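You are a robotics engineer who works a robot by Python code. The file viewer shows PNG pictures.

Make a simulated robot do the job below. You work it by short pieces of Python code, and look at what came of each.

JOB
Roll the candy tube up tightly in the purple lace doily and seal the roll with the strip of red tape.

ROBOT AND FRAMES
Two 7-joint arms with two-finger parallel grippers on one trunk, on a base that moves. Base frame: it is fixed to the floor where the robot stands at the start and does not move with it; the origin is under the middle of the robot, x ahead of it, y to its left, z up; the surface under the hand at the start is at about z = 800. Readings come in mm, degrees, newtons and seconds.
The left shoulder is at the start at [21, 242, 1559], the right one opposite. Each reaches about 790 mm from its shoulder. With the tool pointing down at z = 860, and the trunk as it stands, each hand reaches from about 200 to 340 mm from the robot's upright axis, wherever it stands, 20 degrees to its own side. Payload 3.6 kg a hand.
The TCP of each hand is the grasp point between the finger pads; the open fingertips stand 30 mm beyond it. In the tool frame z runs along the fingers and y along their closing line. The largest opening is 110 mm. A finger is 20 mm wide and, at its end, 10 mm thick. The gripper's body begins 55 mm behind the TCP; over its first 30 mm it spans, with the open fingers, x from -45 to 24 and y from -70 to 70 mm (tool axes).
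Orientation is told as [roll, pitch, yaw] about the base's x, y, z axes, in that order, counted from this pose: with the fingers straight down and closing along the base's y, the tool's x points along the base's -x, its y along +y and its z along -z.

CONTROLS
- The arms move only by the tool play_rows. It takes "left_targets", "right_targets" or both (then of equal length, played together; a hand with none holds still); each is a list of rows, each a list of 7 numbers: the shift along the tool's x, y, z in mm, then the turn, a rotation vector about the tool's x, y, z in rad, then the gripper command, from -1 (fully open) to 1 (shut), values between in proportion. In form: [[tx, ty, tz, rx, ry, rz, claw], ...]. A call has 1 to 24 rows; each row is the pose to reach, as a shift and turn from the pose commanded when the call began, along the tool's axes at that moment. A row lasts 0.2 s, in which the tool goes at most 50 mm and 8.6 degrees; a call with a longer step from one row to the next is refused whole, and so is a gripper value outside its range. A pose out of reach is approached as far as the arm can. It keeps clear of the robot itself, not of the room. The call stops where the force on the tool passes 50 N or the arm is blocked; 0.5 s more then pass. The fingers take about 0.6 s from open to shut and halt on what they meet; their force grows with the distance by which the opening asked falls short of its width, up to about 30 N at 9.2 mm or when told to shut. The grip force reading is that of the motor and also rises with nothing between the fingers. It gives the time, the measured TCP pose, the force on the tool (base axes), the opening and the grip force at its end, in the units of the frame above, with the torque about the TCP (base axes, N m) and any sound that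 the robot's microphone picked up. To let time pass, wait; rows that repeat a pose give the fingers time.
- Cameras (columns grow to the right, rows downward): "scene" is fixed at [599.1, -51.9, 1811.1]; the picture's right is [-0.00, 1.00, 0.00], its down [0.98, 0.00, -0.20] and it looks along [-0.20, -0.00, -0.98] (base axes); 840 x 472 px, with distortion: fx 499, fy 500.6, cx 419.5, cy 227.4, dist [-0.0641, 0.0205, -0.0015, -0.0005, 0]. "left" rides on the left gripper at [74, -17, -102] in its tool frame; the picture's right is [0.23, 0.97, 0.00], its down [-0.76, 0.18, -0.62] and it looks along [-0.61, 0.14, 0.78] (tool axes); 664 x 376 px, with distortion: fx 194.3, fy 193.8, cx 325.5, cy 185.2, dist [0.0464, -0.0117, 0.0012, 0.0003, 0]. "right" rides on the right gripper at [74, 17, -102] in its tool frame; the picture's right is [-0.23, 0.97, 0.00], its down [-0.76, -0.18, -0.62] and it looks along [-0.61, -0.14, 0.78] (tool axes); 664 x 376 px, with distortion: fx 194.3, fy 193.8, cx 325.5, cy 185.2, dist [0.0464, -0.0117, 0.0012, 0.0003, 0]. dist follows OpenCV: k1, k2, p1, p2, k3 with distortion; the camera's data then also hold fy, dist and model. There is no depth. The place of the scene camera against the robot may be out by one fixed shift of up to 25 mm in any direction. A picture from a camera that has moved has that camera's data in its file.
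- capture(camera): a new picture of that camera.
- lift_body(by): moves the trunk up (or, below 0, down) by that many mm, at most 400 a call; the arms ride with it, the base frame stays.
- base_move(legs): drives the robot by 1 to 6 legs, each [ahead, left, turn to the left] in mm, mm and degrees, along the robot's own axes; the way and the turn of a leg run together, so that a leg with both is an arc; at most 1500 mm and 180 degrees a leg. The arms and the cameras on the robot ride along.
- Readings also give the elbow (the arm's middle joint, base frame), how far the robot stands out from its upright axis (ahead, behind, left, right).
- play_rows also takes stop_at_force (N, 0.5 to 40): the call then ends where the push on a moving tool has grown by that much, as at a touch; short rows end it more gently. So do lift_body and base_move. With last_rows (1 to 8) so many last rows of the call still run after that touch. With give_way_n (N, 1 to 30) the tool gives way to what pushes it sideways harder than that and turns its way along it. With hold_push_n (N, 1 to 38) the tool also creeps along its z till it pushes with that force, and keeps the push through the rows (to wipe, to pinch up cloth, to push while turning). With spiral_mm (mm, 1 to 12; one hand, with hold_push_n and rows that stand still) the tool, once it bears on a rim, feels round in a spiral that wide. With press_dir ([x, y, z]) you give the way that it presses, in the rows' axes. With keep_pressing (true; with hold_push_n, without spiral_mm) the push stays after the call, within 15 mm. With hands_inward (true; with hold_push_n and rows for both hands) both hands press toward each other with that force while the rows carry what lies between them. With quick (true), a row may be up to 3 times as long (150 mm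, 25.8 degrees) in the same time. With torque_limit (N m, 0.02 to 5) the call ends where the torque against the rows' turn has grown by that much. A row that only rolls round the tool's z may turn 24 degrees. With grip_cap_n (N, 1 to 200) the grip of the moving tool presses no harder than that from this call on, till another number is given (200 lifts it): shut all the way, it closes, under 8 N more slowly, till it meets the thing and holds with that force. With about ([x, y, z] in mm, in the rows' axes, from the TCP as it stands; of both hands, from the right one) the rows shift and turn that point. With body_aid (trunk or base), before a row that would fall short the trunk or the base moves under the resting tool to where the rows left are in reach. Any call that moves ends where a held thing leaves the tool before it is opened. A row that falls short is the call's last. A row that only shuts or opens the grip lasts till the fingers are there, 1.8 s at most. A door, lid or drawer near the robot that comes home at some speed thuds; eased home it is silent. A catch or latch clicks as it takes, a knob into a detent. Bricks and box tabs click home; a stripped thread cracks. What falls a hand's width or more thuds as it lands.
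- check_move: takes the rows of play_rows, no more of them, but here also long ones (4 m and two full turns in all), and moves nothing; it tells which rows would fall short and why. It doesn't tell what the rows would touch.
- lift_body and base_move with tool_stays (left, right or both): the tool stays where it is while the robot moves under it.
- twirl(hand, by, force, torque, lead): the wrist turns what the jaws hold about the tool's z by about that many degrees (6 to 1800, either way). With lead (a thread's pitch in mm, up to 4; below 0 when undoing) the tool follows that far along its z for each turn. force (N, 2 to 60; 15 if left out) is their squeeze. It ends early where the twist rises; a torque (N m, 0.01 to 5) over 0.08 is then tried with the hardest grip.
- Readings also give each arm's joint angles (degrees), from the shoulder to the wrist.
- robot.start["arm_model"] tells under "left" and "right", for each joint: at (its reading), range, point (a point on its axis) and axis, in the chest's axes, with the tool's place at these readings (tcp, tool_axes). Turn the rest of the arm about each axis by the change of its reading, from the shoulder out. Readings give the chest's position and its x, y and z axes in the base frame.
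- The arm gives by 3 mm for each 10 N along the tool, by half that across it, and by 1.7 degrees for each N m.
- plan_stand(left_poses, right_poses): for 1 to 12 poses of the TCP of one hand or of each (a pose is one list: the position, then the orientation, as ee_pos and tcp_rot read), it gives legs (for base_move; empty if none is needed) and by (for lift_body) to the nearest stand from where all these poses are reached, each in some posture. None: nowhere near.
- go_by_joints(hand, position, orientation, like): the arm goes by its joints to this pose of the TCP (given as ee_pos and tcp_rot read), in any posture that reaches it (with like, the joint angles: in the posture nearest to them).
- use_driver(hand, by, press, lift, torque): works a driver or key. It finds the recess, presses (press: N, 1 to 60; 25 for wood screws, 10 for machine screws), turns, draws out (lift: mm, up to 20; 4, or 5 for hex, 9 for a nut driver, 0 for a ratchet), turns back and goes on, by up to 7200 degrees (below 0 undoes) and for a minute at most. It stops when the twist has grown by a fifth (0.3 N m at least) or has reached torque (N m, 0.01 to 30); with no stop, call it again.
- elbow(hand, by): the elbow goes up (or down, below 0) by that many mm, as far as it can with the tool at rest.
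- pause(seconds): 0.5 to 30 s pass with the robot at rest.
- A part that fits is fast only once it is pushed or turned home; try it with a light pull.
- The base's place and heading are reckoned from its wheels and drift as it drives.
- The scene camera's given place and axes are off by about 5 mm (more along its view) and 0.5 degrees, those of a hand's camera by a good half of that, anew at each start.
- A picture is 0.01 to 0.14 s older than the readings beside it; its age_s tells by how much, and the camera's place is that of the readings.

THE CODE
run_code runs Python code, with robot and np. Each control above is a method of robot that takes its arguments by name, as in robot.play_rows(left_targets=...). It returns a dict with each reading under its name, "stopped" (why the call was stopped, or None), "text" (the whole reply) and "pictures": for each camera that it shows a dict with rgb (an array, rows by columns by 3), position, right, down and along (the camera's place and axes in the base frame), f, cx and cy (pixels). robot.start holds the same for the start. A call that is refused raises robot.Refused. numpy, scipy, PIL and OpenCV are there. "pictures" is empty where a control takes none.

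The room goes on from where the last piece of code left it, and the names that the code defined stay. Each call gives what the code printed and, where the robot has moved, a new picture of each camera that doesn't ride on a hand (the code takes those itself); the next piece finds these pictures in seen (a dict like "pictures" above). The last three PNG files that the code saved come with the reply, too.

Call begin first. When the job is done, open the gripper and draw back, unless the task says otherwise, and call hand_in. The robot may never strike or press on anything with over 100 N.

Request:
begin()

```text
The code runs in /workdir/runs/start0.
time_s: 0.0
left_ee_pos: [344.0, 55.7, 1095.3]
left_tcp_rot: [0.1, 0.0, 0.0]
left_force: [-0.2, 0.1, 0.2]
left_wrist_torque: [-0.04, 0.0, -0.03]
left_grip_width: 109.6
left_grip_force: 0.0
left_joint angles: [10.2, -3.1, -31.8, 91.4, 47.9, -127.0, 77.5]
left_elbow: [96.8, 207.6, 1256.5]
right_ee_pos: [356.4, -312.5, 1081.8]
right_tcp_rot: [0.0, 0.0, 0.0]
right_force: [-0.5, -0.5, -0.1]
right_wrist_torque: [0.03, 0.01, 0.01]
right_grip_width: 110.3
right_grip_force: 0.1
right_joint angles: [6.2, -4.7, 17.9, 95.4, 130.4, 123.9, 118.3]
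right_elbow: [80.7, -223.7, 1254.1]
trunk travel left (down, up): [-672.0, 91.0]
robot x, y, heading: [3.3, 2.9, 0.2]
stands out: [414.0, 270.0, 302.0, 383.0]
chest position: [0.9, -0.1, 1558.4]
chest axes: [[1.0, 0.0, -0.0023], [0.0, 1.0, 0.0001], [0.0023, -0.0001, 1.0]]
at 0 s; pictures: scene
```

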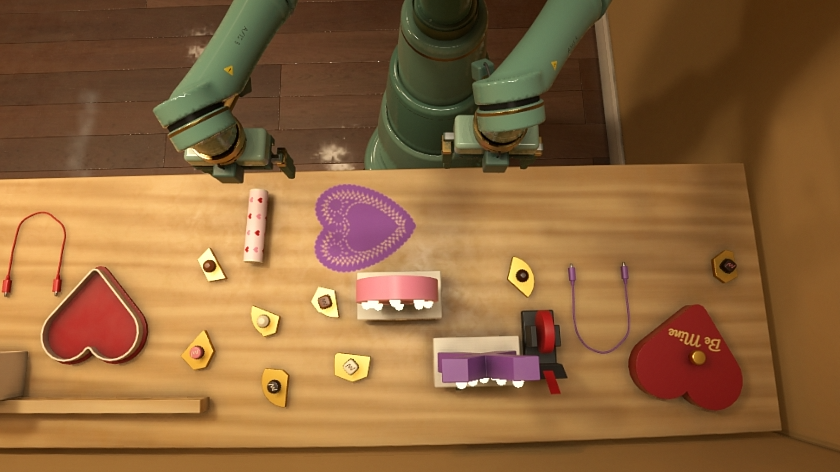

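```python
from PIL import Image
import cv2, json
print(robot.start.keys())
def save(p,name,scale=1,crop=None):
    im=Image.fromarray(p['rgb'] if isinstance(p,dict) else p)
    if crop: im=im.crop(crop)
    if scale!=1: im=im.resize((int(im.width*scale),int(im.height*scale)),Image.LANCZOS)
    im.save(name)
s=robot.start['pictures']['scene']
print({k:v for k,v in s.items() if k!='rgb'})
save(s,'a.png',3,(200,150,620,430))
l=robot.capture(camera='left'); r=robot.capture(camera='right')
print(l['text'])
print({k:v for k,v in l['pictures']['left'].items() if k!='rgb'})
save(l['pictures']['left'],'l.png',2); save(r['pictures']['right'],'r.png',2)
print(robot.start['arm_model'])
```

```text
dict_keys(['stopped', 'text', 'time_s', 'left_ee_pos', 'left_tcp_rot', 'left_force', 'left_wrist_torque', 'left_grip_width', 'left_grip_force', 'left_joint angles', 'left_elbow', 'right_ee_pos', 'right_tcp_rot', 'right_force', 'right_wrist_torque', 'right_grip_width', 'right_grip_force', 'right_joint angles', 'right_elbow', 'trunk travel left (down, up)', 'robot x, y, heading', 'stands out', 'chest position', 'chest axes', 'pictures', 'arm_model'])
{'position': array([ 599.1,  -51.9, 1811.1]), 'right': array([-0.0027,  1.    ,  0.    ]), 'down': array([ 0.9799,  0.0026, -0.1994]), 'along': array([-1.994e-01, -5.000e-04, -9.799e-01]), 'f': 499.0, 'cx': 419.5, 'cy': 227.4, 'fy': 500.6, 'dist': array([-0.0641,  0.0205, -0.0015, -0.0005,  0.    ]), 'model': 'radial', 'age_s': 0.018}
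taken
{'position': array([ 269.2,   38.3, 1197.6]), 'right': array([-2.272e-01,  9.738e-01,  1.000e-04]), 'down': array([0.7612, 0.1775, 0.6237]), 'along': array([ 0.6074,  0.1418, -0.7816]), 'f': 194.3, 'cx': 325.5, 'cy': 185.2, 'fy': 193.8, 'dist': array([ 0.0464, -0.0117,  0.0012,  0.0003,  0.    ]), 'model': 'radial', 'age_s': 0.023}
{'left': {'at': [10.22, -3.1, -31.84, 91.38, 47.85, -126.97, 77.51], 'range': [[-66.0, 170.0], [-23.0, 147.0], [-147.0, 147.0], [2.0, 144.0], [-164.0, 164.0], [-164.0, 164.0], [-172.0, 172.0]], 'point': [[19.6, 173.8, 0.2], [19.6, 241.8, 0.2], [36.2, 236.8, -91.7], [99.2, 209.6, -301.1], [181.1, 159.2, -311.0], [342.9, 56.3, -271.3], [343.0, 56.3, -326.3]], 'axis': [[0.0, -1.0, 0.0001], [0.9841, 0.0, 0.1777], [-0.1774, 0.0541, 0.9826], [-0.5274, -0.8483, -0.0485], [-0.8264, 0.5253, -0.2027], [-0.8465, -0.1873, 0.4984], [-0.0022, 0.0001, 1.0]], 'slides': [False, False, False, False, False, False, False], 'tcp': [343.3, 56.3, -461.3], 'tool_axes': [[-1.0, -0.0001, -0.0022], [-0.0001, 1.0, -0.0001], [0.0022, -0.0001, -1.0]]}, 'right': {'at': [6.16, -4.74, 17.91, 95.37, 130.42, 123.87, 118.32], 'range': [[-66.0, 170.0], [-23.0, 147.0], [-147.0, 147.0], [2.0, 144.0], [-164.0, 164.0], [-164.0, 164.0], [-172.0, 172.0]], 'point': [[19.6, -173.6, 0.3], [19.6, -241.6, 0.3], [29.6, -233.9, -92.5], [80.7, -224.8, -306.6], [172.6, -252.0, -319.5], [355.6, -313.3, -286.3], [355.7, -313.2, -341.3]], 'axis': [[0.0, -1.0, 0.0001], [-0.9942, 0.0, -0.1076], [0.1073, 0.0826, -0.9908], [-0.2972, -0.9483, -0.1112], [0.9346, -0.3128, 0.1696], [0.7633, 0.4113, -0.4983], [0.0022, 0.0005, -1.0]], 'slides': [False, False, False, False, False, False, False], 'tcp': [356.0, -313.2, -476.3], 'tool_axes': [[-1.0, -0.0003, -0.0022], [-0.0003, 1.0, 0.0005], [0.0022, 0.0005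, -1.0]]}}
at 0 s; pictures: a.png, l.png, r.png
```

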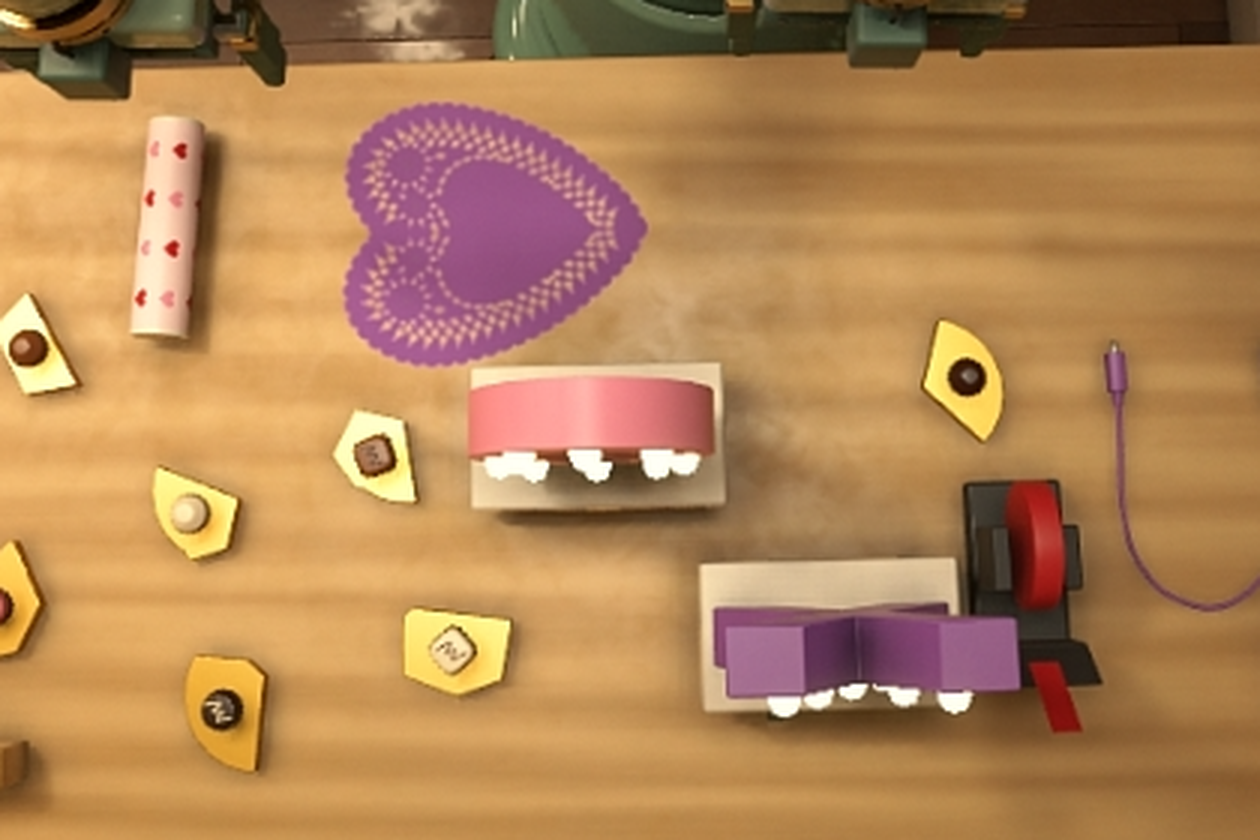

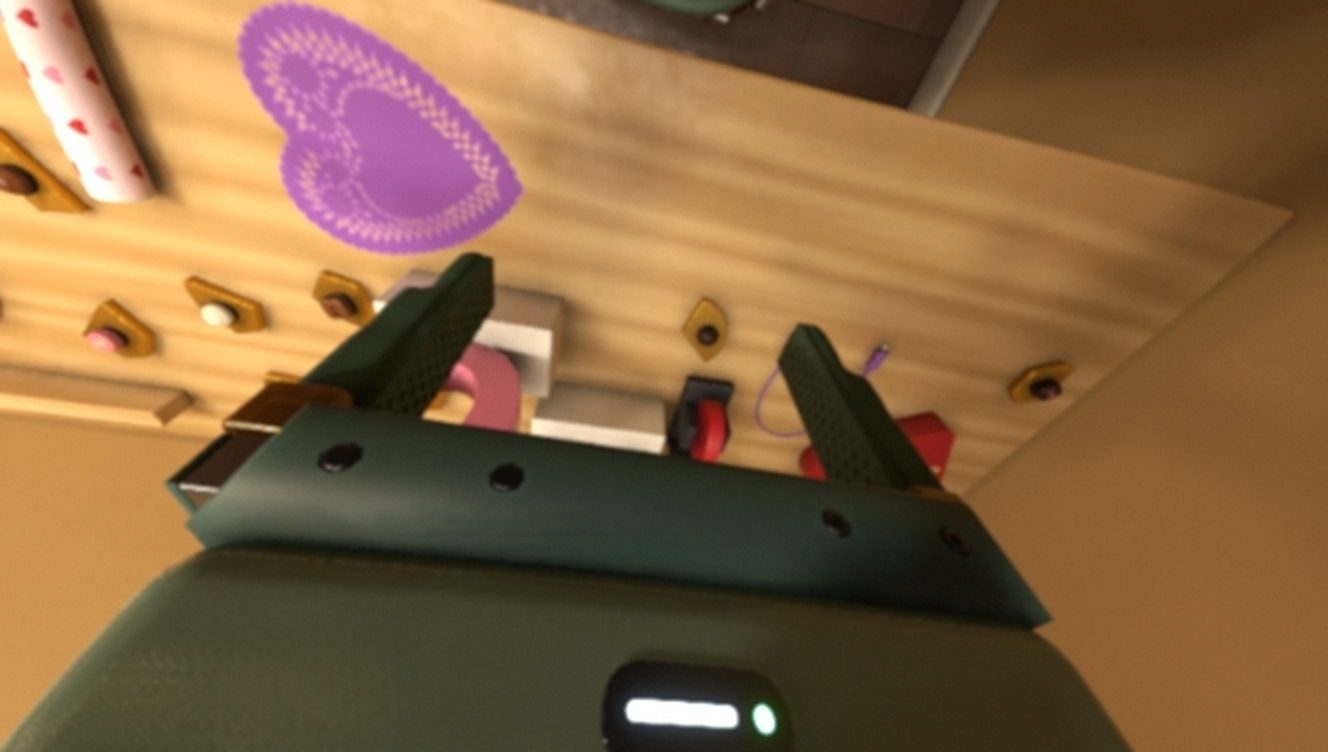

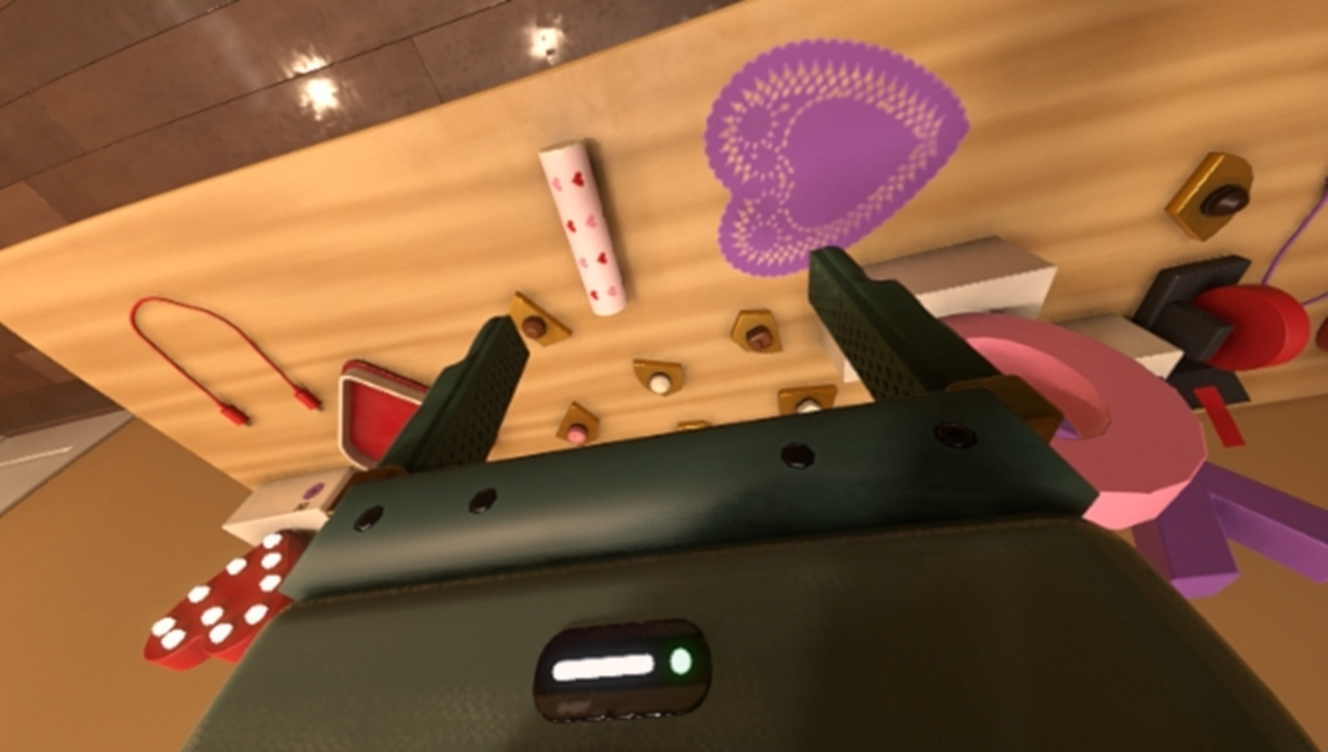

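```python
from scipy.spatial.transform import Rotation as Ro
np.set_printoptions(precision=1,suppress=True,linewidth=160)
def Kd(p):
    return np.array([[p['f'],0,p['cx']],[0,p.get('fy',p['f']),p['cy']],[0,0,1.]]),np.array(p['dist'],float)
def Rc(p): return np.array([p['right'],p['down'],p['along']],float).T
def ray(p,u,v):
    K,d=Kd(p)
    n=cv2.undistortPointsIter(np.array([[[u,v]]],float),K,d,None,None,(3,100,1e-9))[0,0]
    w=Rc(p)@np.array([n[0],n[1],1.]); return np.array(p['position'],float),w/np.linalg.norm(w)
def onz(p,u,v,z=800):
    o,w=ray(p,u,v); return o+w*(z-o[2])/w[2]
def proj(p,X):
    X=np.atleast_2d(np.array(X,float)); K,d=Kd(p)
    c=(X-np.array(p['position']))@Rc(p)
    return cv2.projectPoints(c,np.zeros(3),np.zeros(3),K,d)[0][:,0]
def tri(obs):
    A=np.zeros((3,3));b=np.zeros(3);rs=[]
    for p,u,v in obs:
        o,w=ray(p,u,v);M=np.eye(3)-np.outer(w,w);A+=M;b+=M@o;rs.append((o,M))
    X=np.linalg.solve(A,b); return X,[round(float(np.linalg.norm(M@(X-o))),1) for o,M in rs]
def ortho(p,x0,x1,y0,y1,z=800,s=3):
    # rows: x increasing downward, cols: y increasing to the right
    xs=np.arange(x0,x1,1/s);ys=np.arange(y0,y1,1/s)
    Y,X=np.meshgrid(ys,xs);P=np.stack([X.ravel(),Y.ravel(),np.full(X.size,z)],1)
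    c=(P-np.array(p['position']))@Rc(p);K,d=Kd(p)
    a=c[:,0]/c[:,2];b=c[:,1]/c[:,2];r2=a*a+b*b;k=1+d[0]*r2+d[1]*r2*r2
    u=K[0,0]*(a*k+2*d[2]*a*b+d[3]*(r2+2*a*a))+K[0,2];v=K[1,1]*(b*k+d[2]*(r2+2*b*b)+2*d[3]*a*b)+K[1,2]
    bad=(c[:,2]<=0)|(r2>5);u[bad]=-10;v[bad]=-10
    im=cv2.remap(p['rgb'],u.reshape(X.shape).astype('f4'),v.reshape(X.shape).astype('f4'),cv2.INTER_CUBIC)
    im=np.ascontiguousarray(im)
    st=50 if (x1-x0)>220 else 20
    for x in range(int(np.ceil(x0/st)*st),int(x1),st):
        cv2.line(im,(0,int((x-x0)*s)),(14,int((x-x0)*s)),(0,0,255),1);cv2.putText(im,str(x),(16,int((x-x0)*s)+4),0,0.45,(0,0,255),1)
        for y in range(int(np.ceil(y0/st)*st),int(y1),st):
            cv2.drawMarker(im,(int((y-y0)*s),int((x-x0)*s)),(0,0,255),0,5)
    for y in range(int(np.ceil(y0/st)*st),int(y1),st):
        cv2.putText(im,str(y),(int((y-y0)*s)-12,12),0,0.45,(0,0,255),1)
    return im
S0=s;L0=l['pictures']['left'];R0=r['pictures']['right']
print('doily tip',tri([(S0,200+648/3,150+229/3),(L0,522/2,188/2),(R0,969/2,125/2)]))
print('doily tip LR',tri([(L0,522/2,188/2),(R0,969/2,125/2)]))
for p,u,v in [(S0,200+648/3,150+229/3),(L0,522/2,188/2),(R0,969/2,125/2)]: print(onz(p,u,v))
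print('tape end',tri([(S0,200+1069/3,150+731/3),(R0,1236/2,444/2)]))
print('tape root',tri([(S0,200+1044/3,150+662/3),(R0,1207/2,388/2)]))
save(ortho(S0,280,750,-450,300,s=1.8),'a.png')
save(ortho(R0,280,600,-450,0,s=2.5),'r.png')
save(ortho(L0,280,600,-450,0,s=2.5),'l.png')
```

```text
doily tip (array([389.2, -57.3, 804.3]), [3.6, 0.4, 3.7])
doily tip LR (array([387. , -56.4, 807.2]), [1.5, 1.5])
[391.1 -59.7 800. ]
[390.8 -58.2 800. ]
[387.4 -52.2 800. ]
tape end (array([707.7, 187.4, 918.3]), [2.9, 2.9])
tape root (array([672.3, 185.3, 874.5]), [3.0, 3.0])
at 0 s; pictures: a.png, r.png, l.png
```

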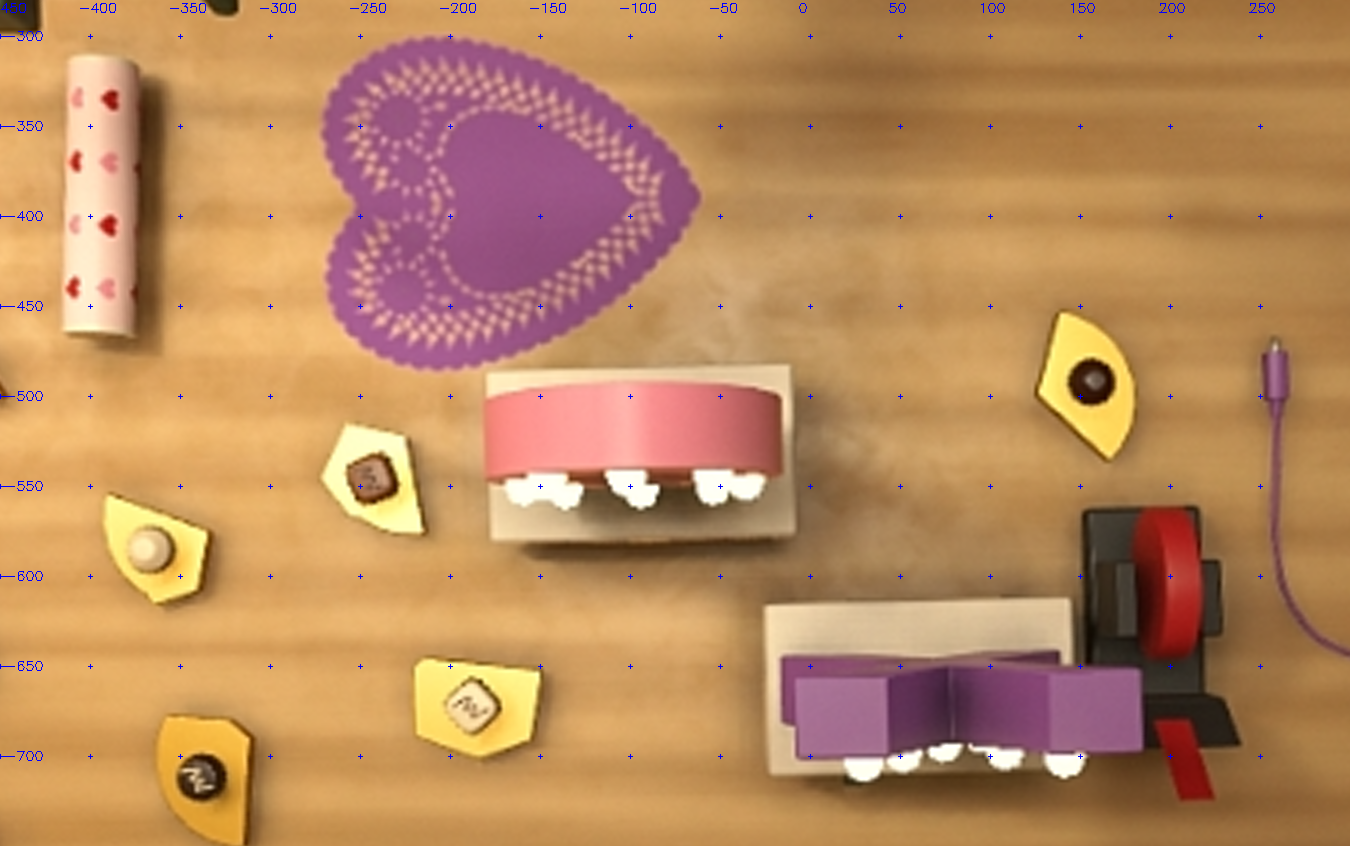

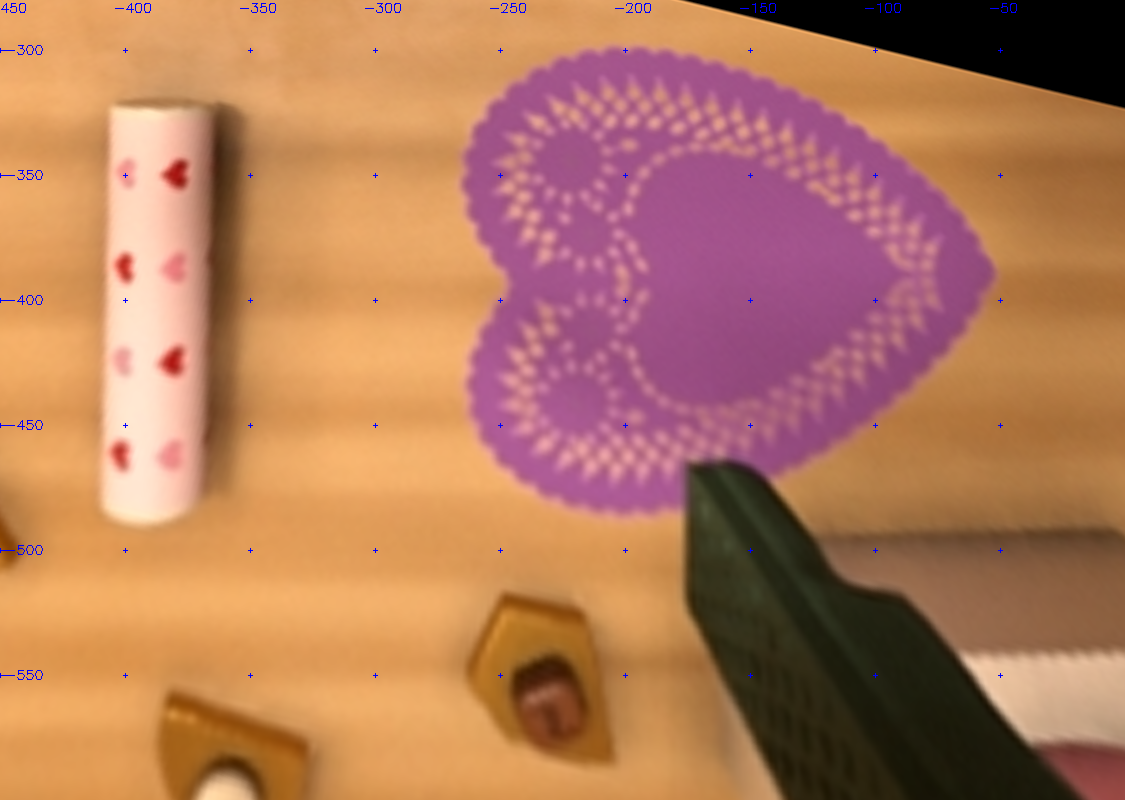

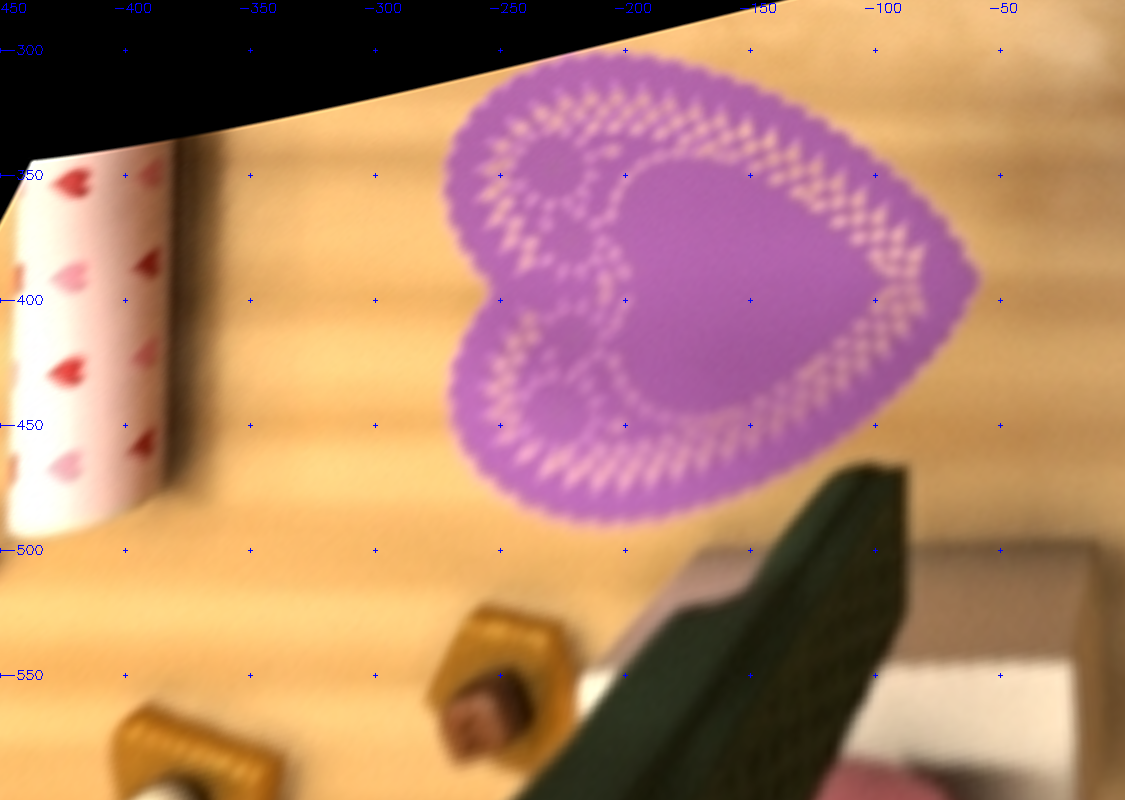

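```python
import time
RZ=np.diag([-1.,1,-1])
def rpy2R(a): return Ro.from_euler('xyz',a,degrees=True).as_matrix()@RZ
def R2rpy(R): return Ro.from_matrix(R@RZ).as_euler('xyz',degrees=True)
def Raxes(z,y):
    z=np.array(z,float);z/=np.linalg.norm(z);y=np.array(y,float);y-=z*(y@z);y/=np.linalg.norm(y)
    return np.array([np.cross(y,z),y,z]).T
ST=dict(robot.start);G={'left':-1.,'right':-1.}
def upd(r):
    for k,v in r.items():
        if k not in('pictures','text'): ST[k]=v
    return r
def pose(h): return np.array(ST[h+'_ee_pos'],float),rpy2R(ST[h+'_tcp_rot'])
def w2g(w): return float(np.clip(1-2*w/110,-1,1))
def rep(h=None):
    for k in ([h] if h else ['left','right']):
        print(k,'p',np.array(ST[k+'_ee_pos']),'r',np.array(ST[k+'_tcp_rot']),'F',np.array(ST[k+'_force']),'w',ST[k+'_grip_width'],'gf',ST[k+'_grip_force'],'q',np.array(ST[k+'_joint angles']).round(), 'stop:',ST.get('stopped'))
def rows_for(h,poses,base=None):
    p0,R0_=base if base is not None else pose(h);out=[]
    for p,R,g in poses:
        out.append([float(x) for x in list(R0_.T@(np.array(p)-p0))+list(Ro.from_matrix(R0_.T@R).as_rotvec())+[g]])
    return out
def interp(p0,R0_,p1,R1,step=30,ang=6,n=None):
    rv=Ro.from_matrix(R0_.T@R1).as_rotvec()
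    if n is None: n=max(1,int(np.ceil(max(np.linalg.norm(p1-p0)/step,np.degrees(np.linalg.norm(rv))/ang))))
    return [(p0+(p1-p0)*i/n,R0_@Ro.from_rotvec(rv*i/n).as_matrix()) for i in range(1,n+1)]
def asR(h,R):
    if R is None: return pose(h)[1]
    R=np.array(R,float); return rpy2R(R) if R.shape==(3,) else R
def play(h,poses,**kw):
    r=None
    for i in range(0,len(poses),24):
        r=upd(robot.play_rows(**{h+'_targets':rows_for(h,poses[i:i+24])},**kw))
        G[h]=poses[i:i+24][-1][2]
        if r['stopped']: break
    return r
def move(h,p=None,R=None,g=None,step=30,ang=6,hold=0,q=False,**kw):
    p0,R0_=pose(h);p=p0 if p is None else np.array(p,float);R=asR(h,R);g=G[h] if g is None else g
    ps=[(a,b,g) for a,b in interp(p0,R0_,p,R,step,ang)];ps+=[ps[-1]]*hold
    r=play(h,ps,**kw)
    if not q: rep(h)
    return r
def grip(h,g,n=2,**kw):
    G[h]=g;r=upd(robot.play_rows(**{h+'_targets':[[0,0,0,0,0,0,g]]*n},**kw));rep(h);return r
def chk(h,p,R,n=4):
    p0,R0_=pose(h)
    r=robot.check_move(**{h+'_targets':rows_for(h,[(a,b,G[h]) for a,b in interp(p0,R0_,np.array(p,float),asR(h,R),n=n)])})
    print(r['text']);return r
def cap(c): return robot.capture(camera=c)['pictures'][c]
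r=upd(robot.lift_body(by=-150));print(r['text'])
```

```text
time_s: 2.4
left_ee_pos: [343.2, 55.9, 946.3]
left_tcp_rot: [0.1, 0.0, 0.0]
left_force: [1.1, 0.4, -0.2]
left_wrist_torque: [0.0, -0.04, 0.0]
left_grip_width: 109.6
left_grip_force: 0.1
left_joint angles: [10.0, -3.1, -31.9, 92.7, 47.4, -127.3, 77.8]
left_elbow: [99.7, 211.5, 1105.6]
right_ee_pos: [356.7, -313.5, 929.3]
right_tcp_rot: [0.0, 0.0, 0.0]
right_force: [0.1, 0.3, -0.4]
right_wrist_torque: [-0.02, -0.02, 0.02]
right_grip_width: 110.3
right_grip_force: 0.1
right_joint angles: [6.0, -4.9, 17.9, 96.7, 130.6, 124.0, 118.2]
right_elbow: [82.0, -223.3, 1101.8]
trunk travel left (down, up): [-522.0, 241.0]
robot x, y, heading: [3.3, 2.9, 0.2]
stands out: [414.0, 270.0, 302.0, 383.0]
chest position: [7.8, -0.7, 1410.2]
chest axes: [[0.9998, 0.0, -0.0212], [0.0, 1.0, 0.0], [0.0212, 0.0, 0.9998]]
at 2 s; pictures: scene
```

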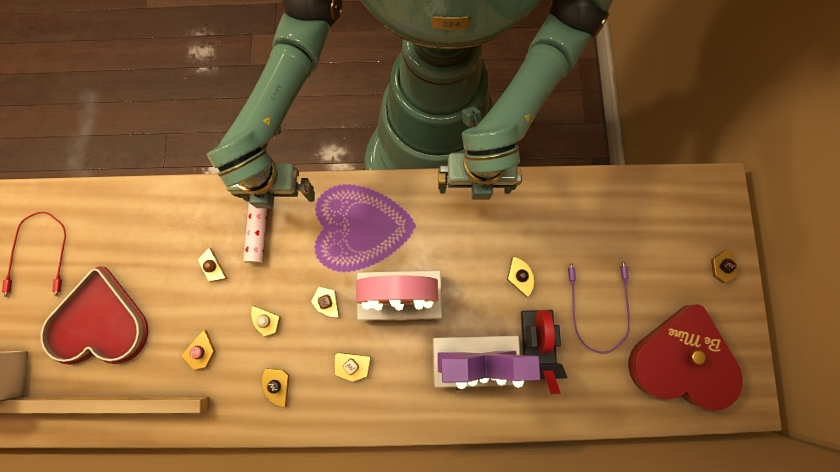

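```python
L1=cap('left');R1=cap('right')
save(L1,'l.png',2);save(R1,'r.png',2)
save(ortho(R1,260,520,-440,-100,s=3.5),'a.png')
```

```text
at 2 s; pictures: l.png, r.png, a.png
```

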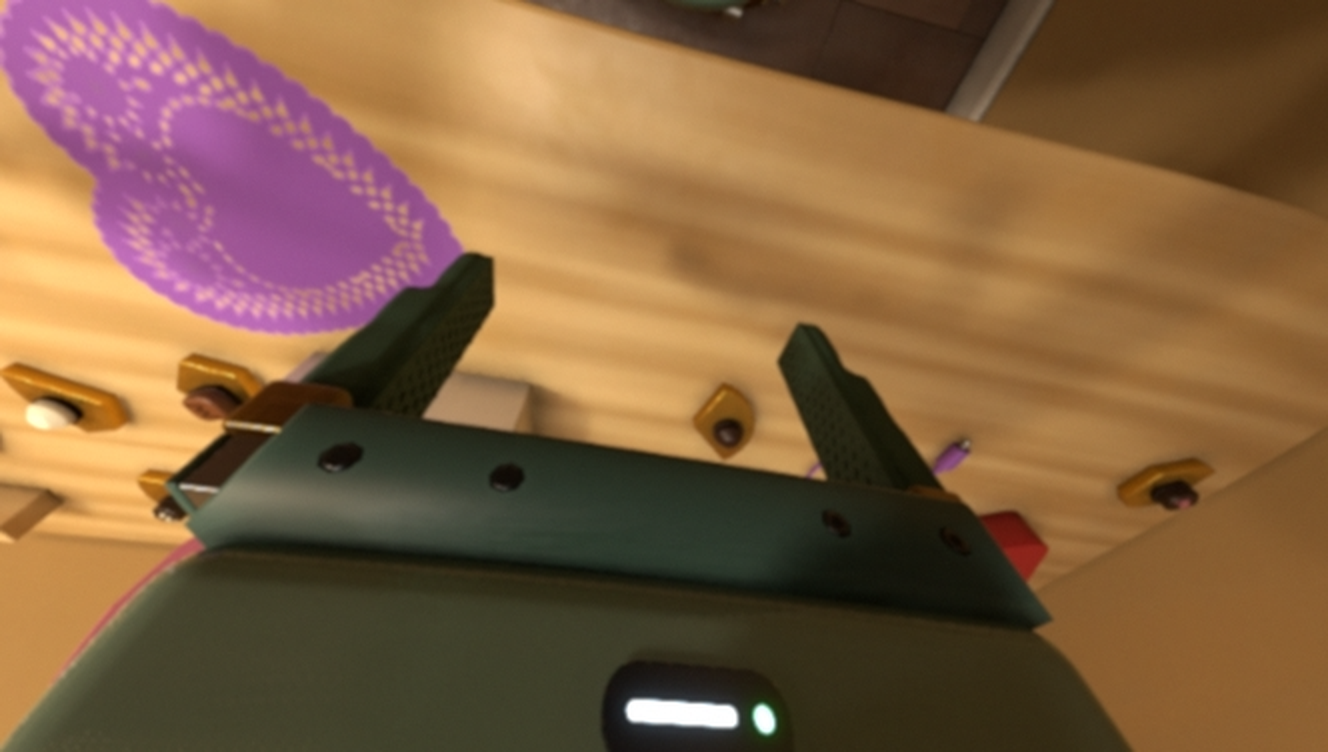

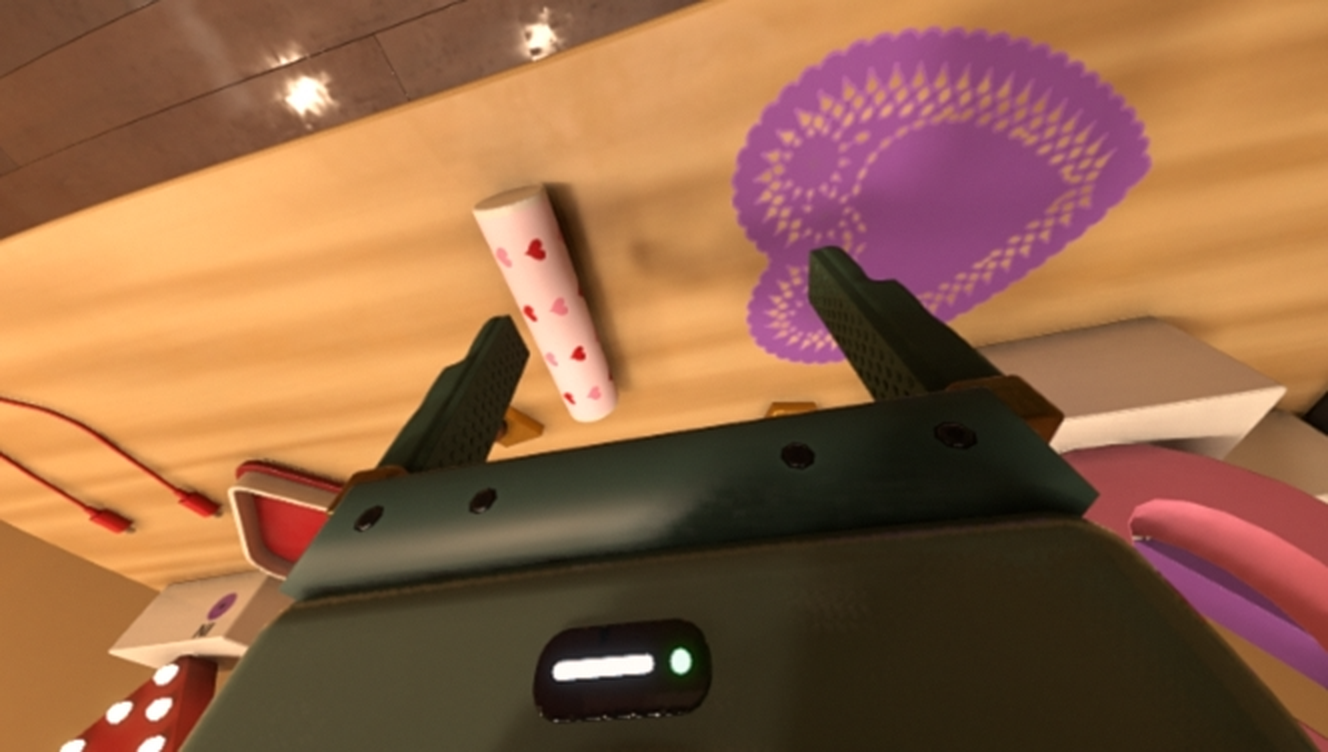

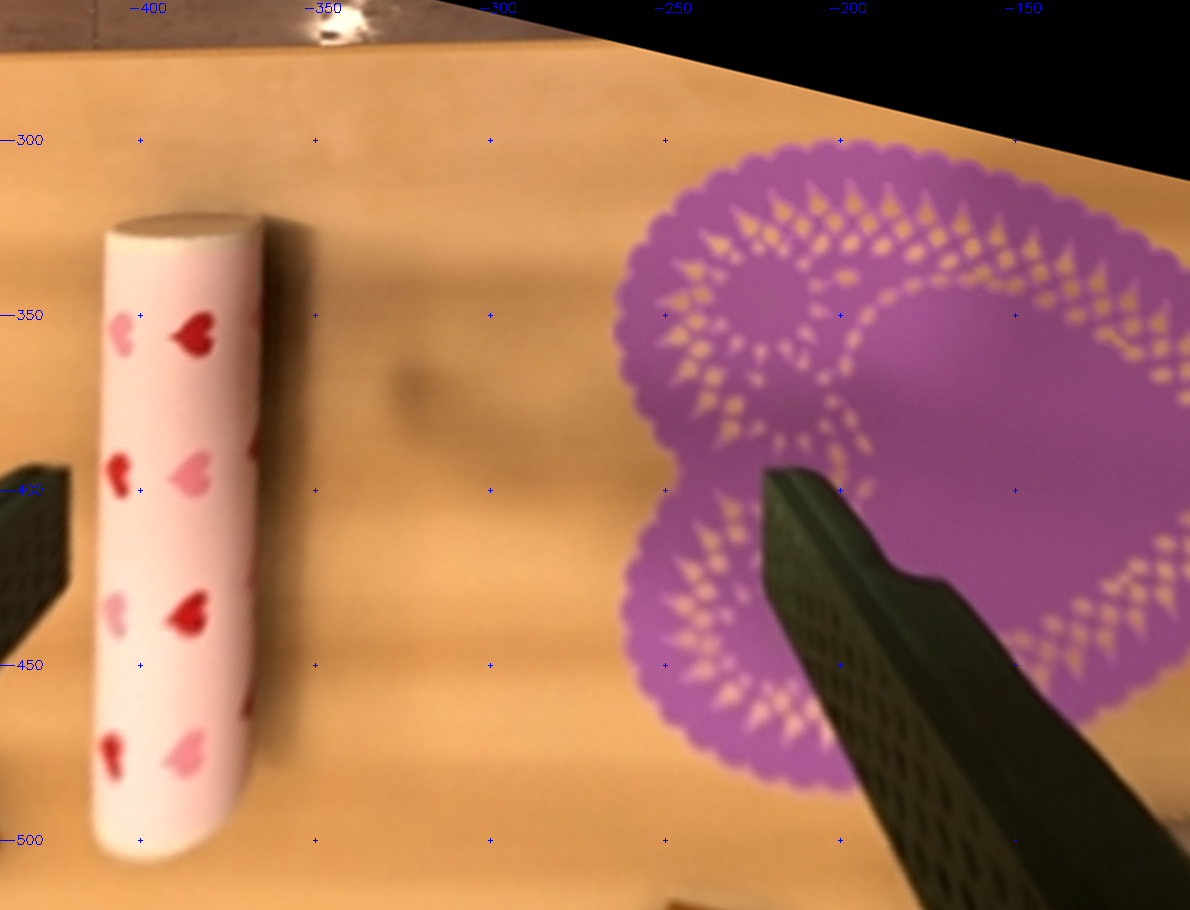

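```python
move('left',[400,250,1050])
move('left',[560,260,1050],[0,-10,0])
L2=cap('left');save(L2,'l.png',2)
```

```text
left p [ 400.   251.7 1048.2] r [0. 0. 0.] F [ 0.  -0.4  0. ] w 109.6 gf 0.1 q [  31.   40.  -41.  106.   94. -127.   87.] stop: None
left p [ 561.4  259.6 1051.4] r [ 0.2 -9.7 -0.2] F [0.3 0.5 0.3] w 109.6 gf 0.1 q [  47.   24.  -38.   69.   73. -108.   57.] stop: None
at 7 s; pictures: scene, l.png
```

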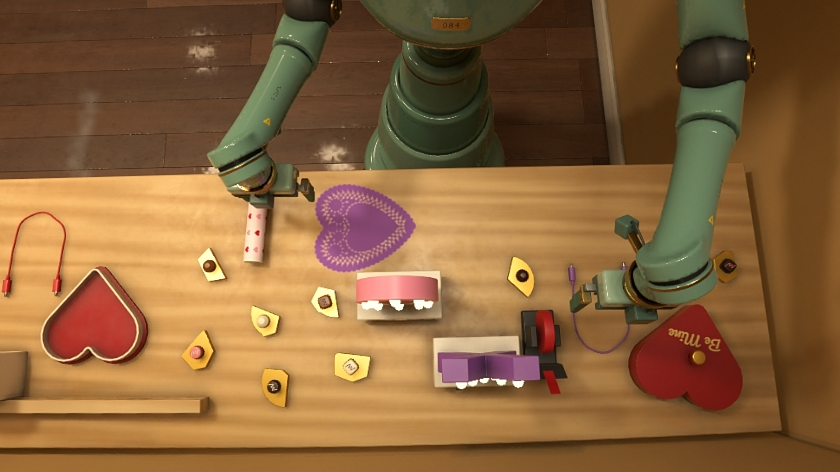

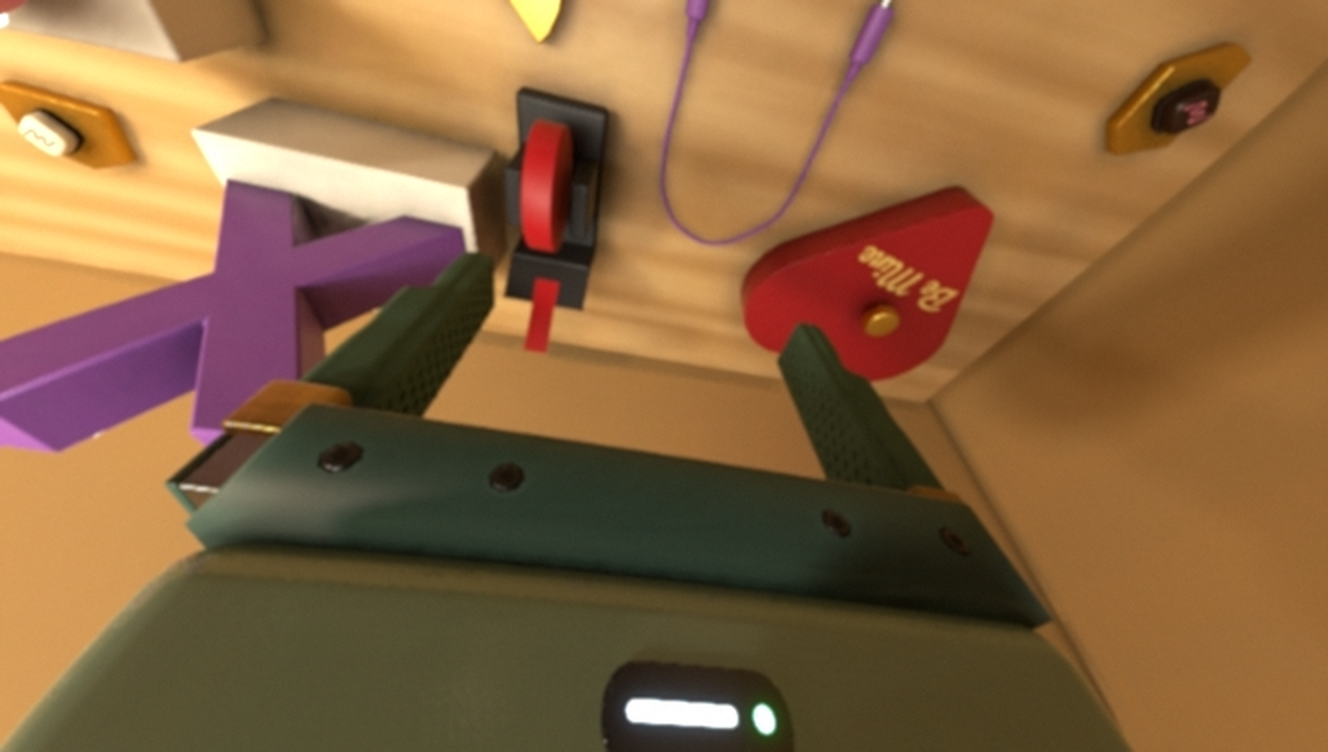

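```python
print('end',tri([(S0,200+1069/3,150+731/3),(R0,1236/2,444/2),(L2,536/2,350/2)]))
print('root',tri([(S0,200+1044/3,150+662/3),(R0,1207/2,388/2),(L2,547/2,281/2)]))
chk('left',[650,290,990],[0,-10,-60])
print(ST['left_elbow'])
```

```text
end (array([709.7, 189.9, 918. ]), [4.3, 2.9, 3.6])
root (array([674.4, 188.2, 872.9]), [4.4, 2.8, 3.2])
left hand would fall short: row 3, 4 (row 3: the arm is stretched; short by 13.0 mm and 7.0 degrees; the last pose is in reach with the trunk moved by -250.0 mm; with body_aid the robot looks for a place from which the rows are in reach)
[255.3, 348.1, 1221.7]
at 7 s; pictures: scene
```

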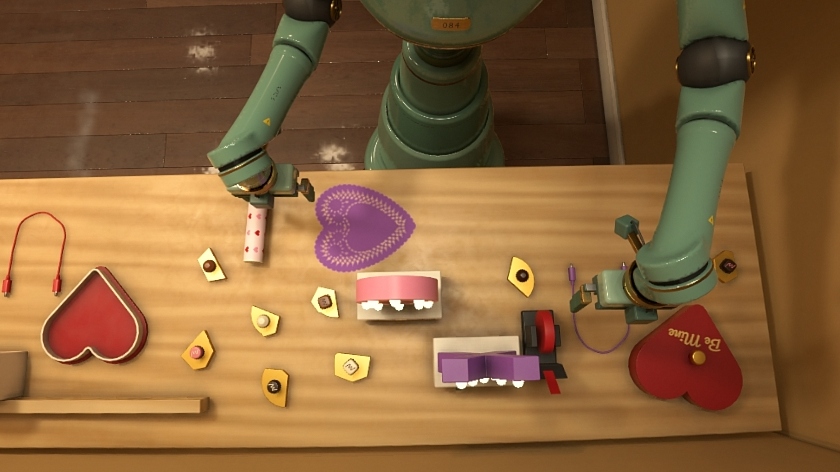

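```python
AM=robot.start['arm_model']
def fk(h,q,chest=None):
    m=AM[h];R=np.eye(3);t=np.zeros(3);pts=[]
    for i in range(7):
        a=np.array(m['axis'][i]);a=a/np.linalg.norm(a);p=np.array(m['point'][i])
        pts.append(R@p+t)
        Ri=Ro.from_rotvec(a*np.radians(q[i]-m['at'][i])).as_matrix()
        t=R@(p-Ri@p)+t;R=R@Ri
    P=R@np.array(m['tcp'])+t;T=R@np.array(m['tool_axes']).T
    cp,cA=chest if chest is not None else (np.array(ST['chest position']),np.array(ST['chest axes']).T)
    return cA@P+cp,cA@T,[cA@x+cp for x in pts]
for h in ['left','right']:
    P,T,pts=fk(h,ST[h+'_joint angles']);print(P,R2rpy(T),pose(h)[0],ST[h+'_tcp_rot'],pts[3],ST[h+'_elbow'])
from scipy.optimize import least_squares
def ik(h,p,R,q0=None,chest=None,wq=0.02):
    q0=np.array(ST[h+'_joint angles'] if q0 is None else q0,float);lo,hi=np.array(AM[h]['range']).T
    R=asR(h,R)
    def f(q):
        P,T,_=fk(h,q,chest);return np.r_[P-p,np.degrees(Ro.from_matrix(T@R.T).as_rotvec())*3,(q-q0)*wq]
    s=least_squares(f,np.clip(q0,lo+2.1,hi-2.1),bounds=(lo+2,hi-2));return s.x,np.linalg.norm(f(s.x)[:6])
move('left',[610,270,985],[0,-15,-35])
L3=cap('left');save(L3,'l.png',2)
```

```text
[ 559.7  258.9 1051.4] [ 0.1 -9.7 -0.2] [ 561.4  259.6 1051.4] [0.2, -9.7, -0.2] [ 253.7  350.2 1219.6] [255.3, 348.1, 1221.7]
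[ 355.  -312.3  929.6] [ 0.1  0.1 -0. ] [ 356.8 -313.   931.2] [0.0, 0.0, 0.0] [  80.5 -224.1 1098.5] [82.2, -223.9, 1098.0]
left p [609.5 269.2 986.8] r [ -0.1 -15.5 -34.7] F [0.8 0.2 0.6] w 109.6 gf 0.1 q [ 56.  15. -39.  32.  70. -77. -10.] stop: None
at 8 s; pictures: scene, l.png
```

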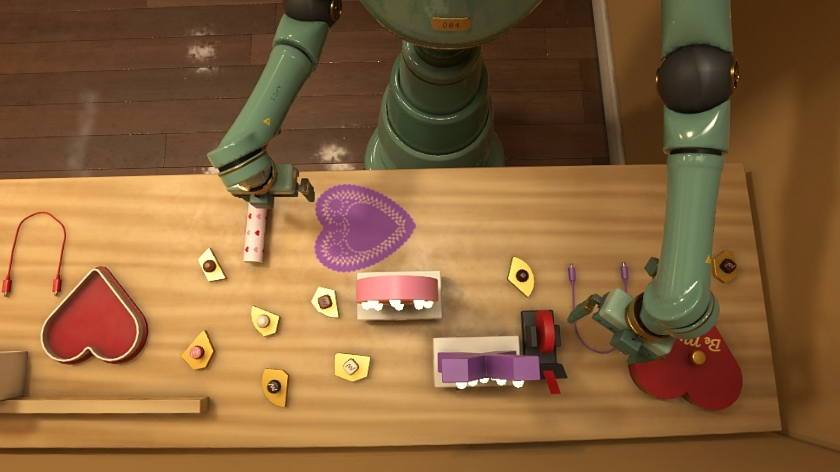

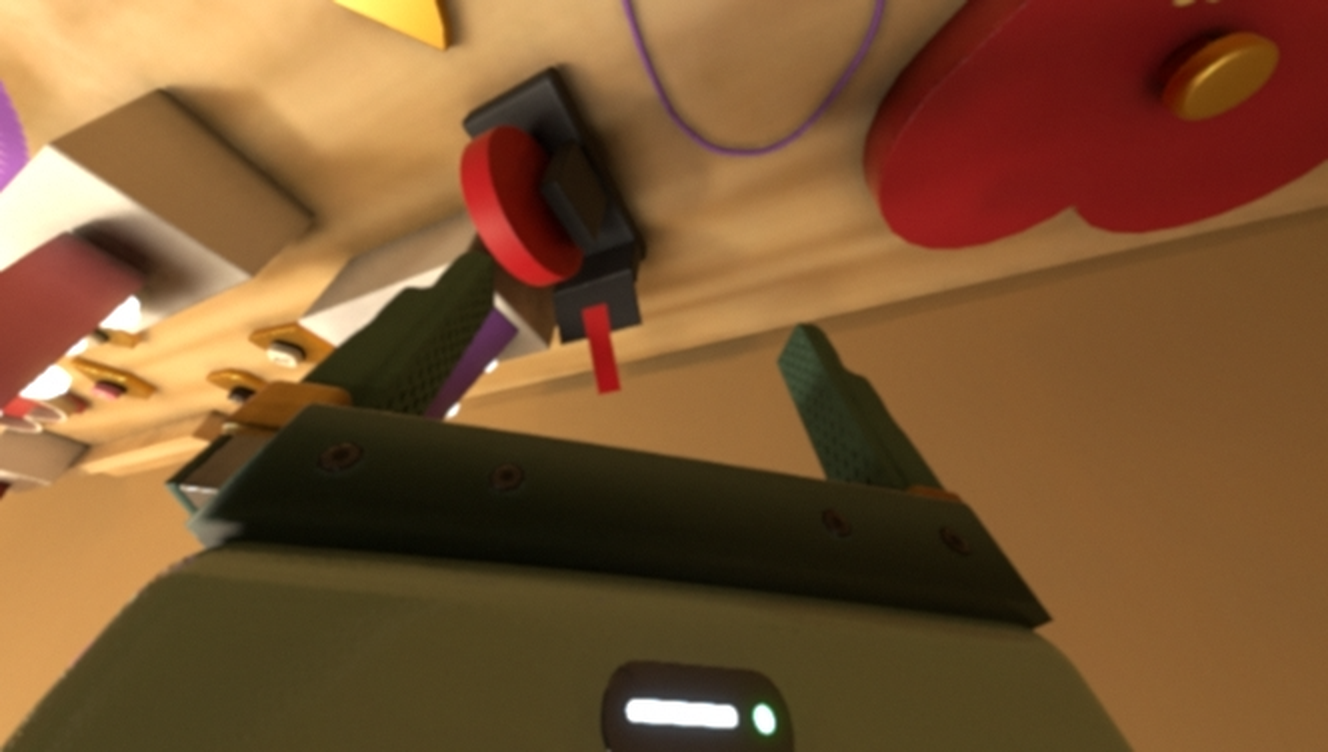

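```python
save(L2,'a.png',10,(240,120,310,190));save(L3,'b.png',10,(265,135,335,205))
for nm,a,b in [('endL',(525,348),(599,392)),('endR',(547,351),(620,389)),('rootL',(535,279),(582,309)),('rootR',(559,283),(607,304)),('plateFarL',(507,295),(561,343)),('plateFarR',(582,308),(640,323))]:
    print(nm,tri([(L2,a[0]/2,a[1]/2),(L3,b[0]/2,b[1]/2)]))
print('X top corner',tri([(S0,200+727/3,150+627/3),(R0,1175/2,596/2)]))
print('Oplinth top near right',tri([(S0,200+719/3,150+364/3),(R0,1056/2,267/2),(R1,1284/2,387/2),(L0,553/2,331/2)]))
print('Oplinth bottom',onz(R0,995/2,237/2),onz(R1,1155/2,317/2),onz(L0,563/2,298/2))
```

```text
endL (array([715.7, 182.6, 915.7]), [0.2, 0.2])
endR (array([712.1, 200.9, 918.5]), [0.2, 0.2])
rootL (array([681.7, 179.2, 865.7]), [1.1, 1.1])
rootR (array([681.7, 199.2, 865.9]), [0.1, 0.1])
plateFarL (array([688.1, 161.8, 886.9]), [0.1, 0.1])
plateFarR (array([690.3, 222. , 882.7]), [0.3, 0.3])
X top corner (array([ 642.5,  -18.9, 1064.5]), [0.6, 0.6])
Oplinth top near right (array([491.2,  -9.8, 875.8]), [4.7, 2.3, 2.1, 2.5])
Oplinth bottom [494.1  -3.4 800. ] [494.8  -1.3 800. ] [498.1 -10.9 800. ]
at 8 s; pictures: a.png, b.png
```

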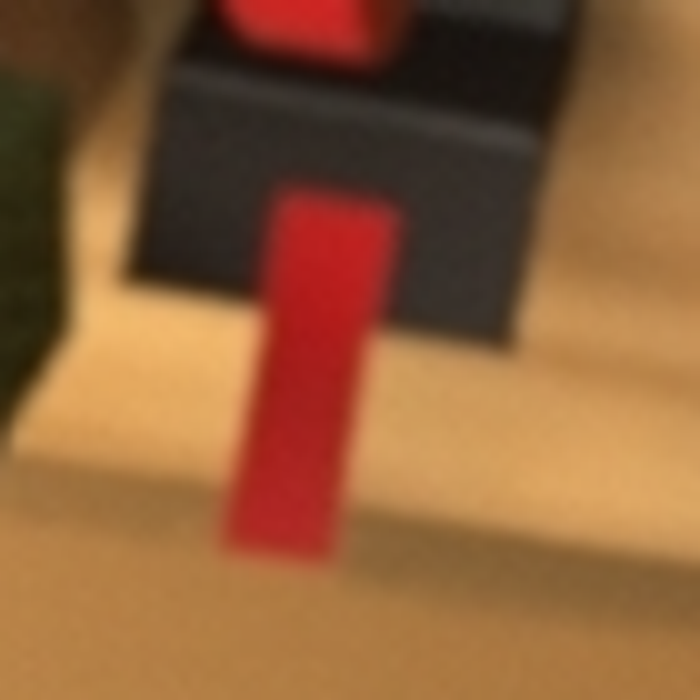

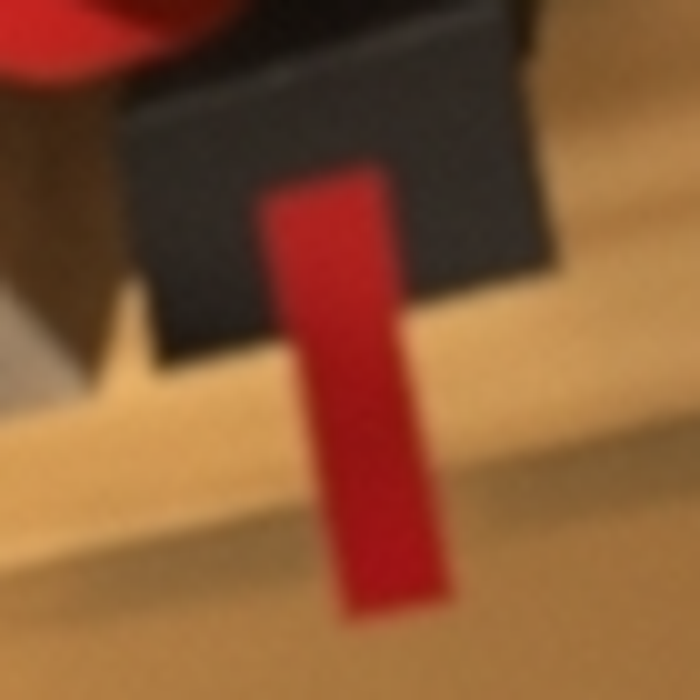

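```python
move('left',[520,260,1040],[0,-5,0])
move('left',[360,100,980],[0,0,0])
move('right',[392,-315,860],[0,0,0],g=1)
r=move('right',[392,-315,838],step=10)
r=move('right',[392,-315,822],step=1.5,stop_at_force=3)
r=upd(robot.pause(seconds=0.6));rep('right')
R2=cap('right');save(R2,'r.png',2)
```

```text
left p [ 519.6  260.8 1039.8] r [ 0.4 -5.1 -0.4] F [-0.6 -0.5  0. ] w 109.6 gf 0.1 q [  42.   26.  -37.   77.   78. -116.   63.] stop: None
left p [358.3  95.1 982.2] r [-0.3  0.2  0.4] F [ 0.3 -0.2 -1. ] w 109.6 gf 0.0 q [  27.   18.  -52.  100.   76. -125.   98.] stop: None
right p [ 394.  -313.4  860.1] r [0.2 0.3 0.1] F [ 0.5 -1.4  0.3] w 0.0 gf 21.1 q [ 15.  -6.  24.  73. 138. 101. 128.] stop: None
right p [ 390.6 -317.7  838.7] r [0.2 0.2 0. ] F [-0.1  0.6 -0.2] w 0.0 gf 20.8 q [ 16.  -6.  26.  68. 140.  94. 130.] stop: None
right p [ 390.  -316.2  830. ] r [0.1 0.2 0. ] F [-0.5 -0.7  2. ] w 0.0 gf 21.2 q [ 16.  -6.  27.  66. 140.  92. 131.] stop: stopped in row 8 (right hand): the force on the tool changed by as much as was asked; the commanded pose now lies on the row's line, as far along as the tool got
right p [ 390.  -316.2  830. ] r [0.2 0.2 0. ] F [-1.   0.   1.3] w 0.0 gf 20.3 q [ 16.  -6.  27.  66. 140.  92. 131.] stop: None
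at 18 s; pictures: scene, r.png
```

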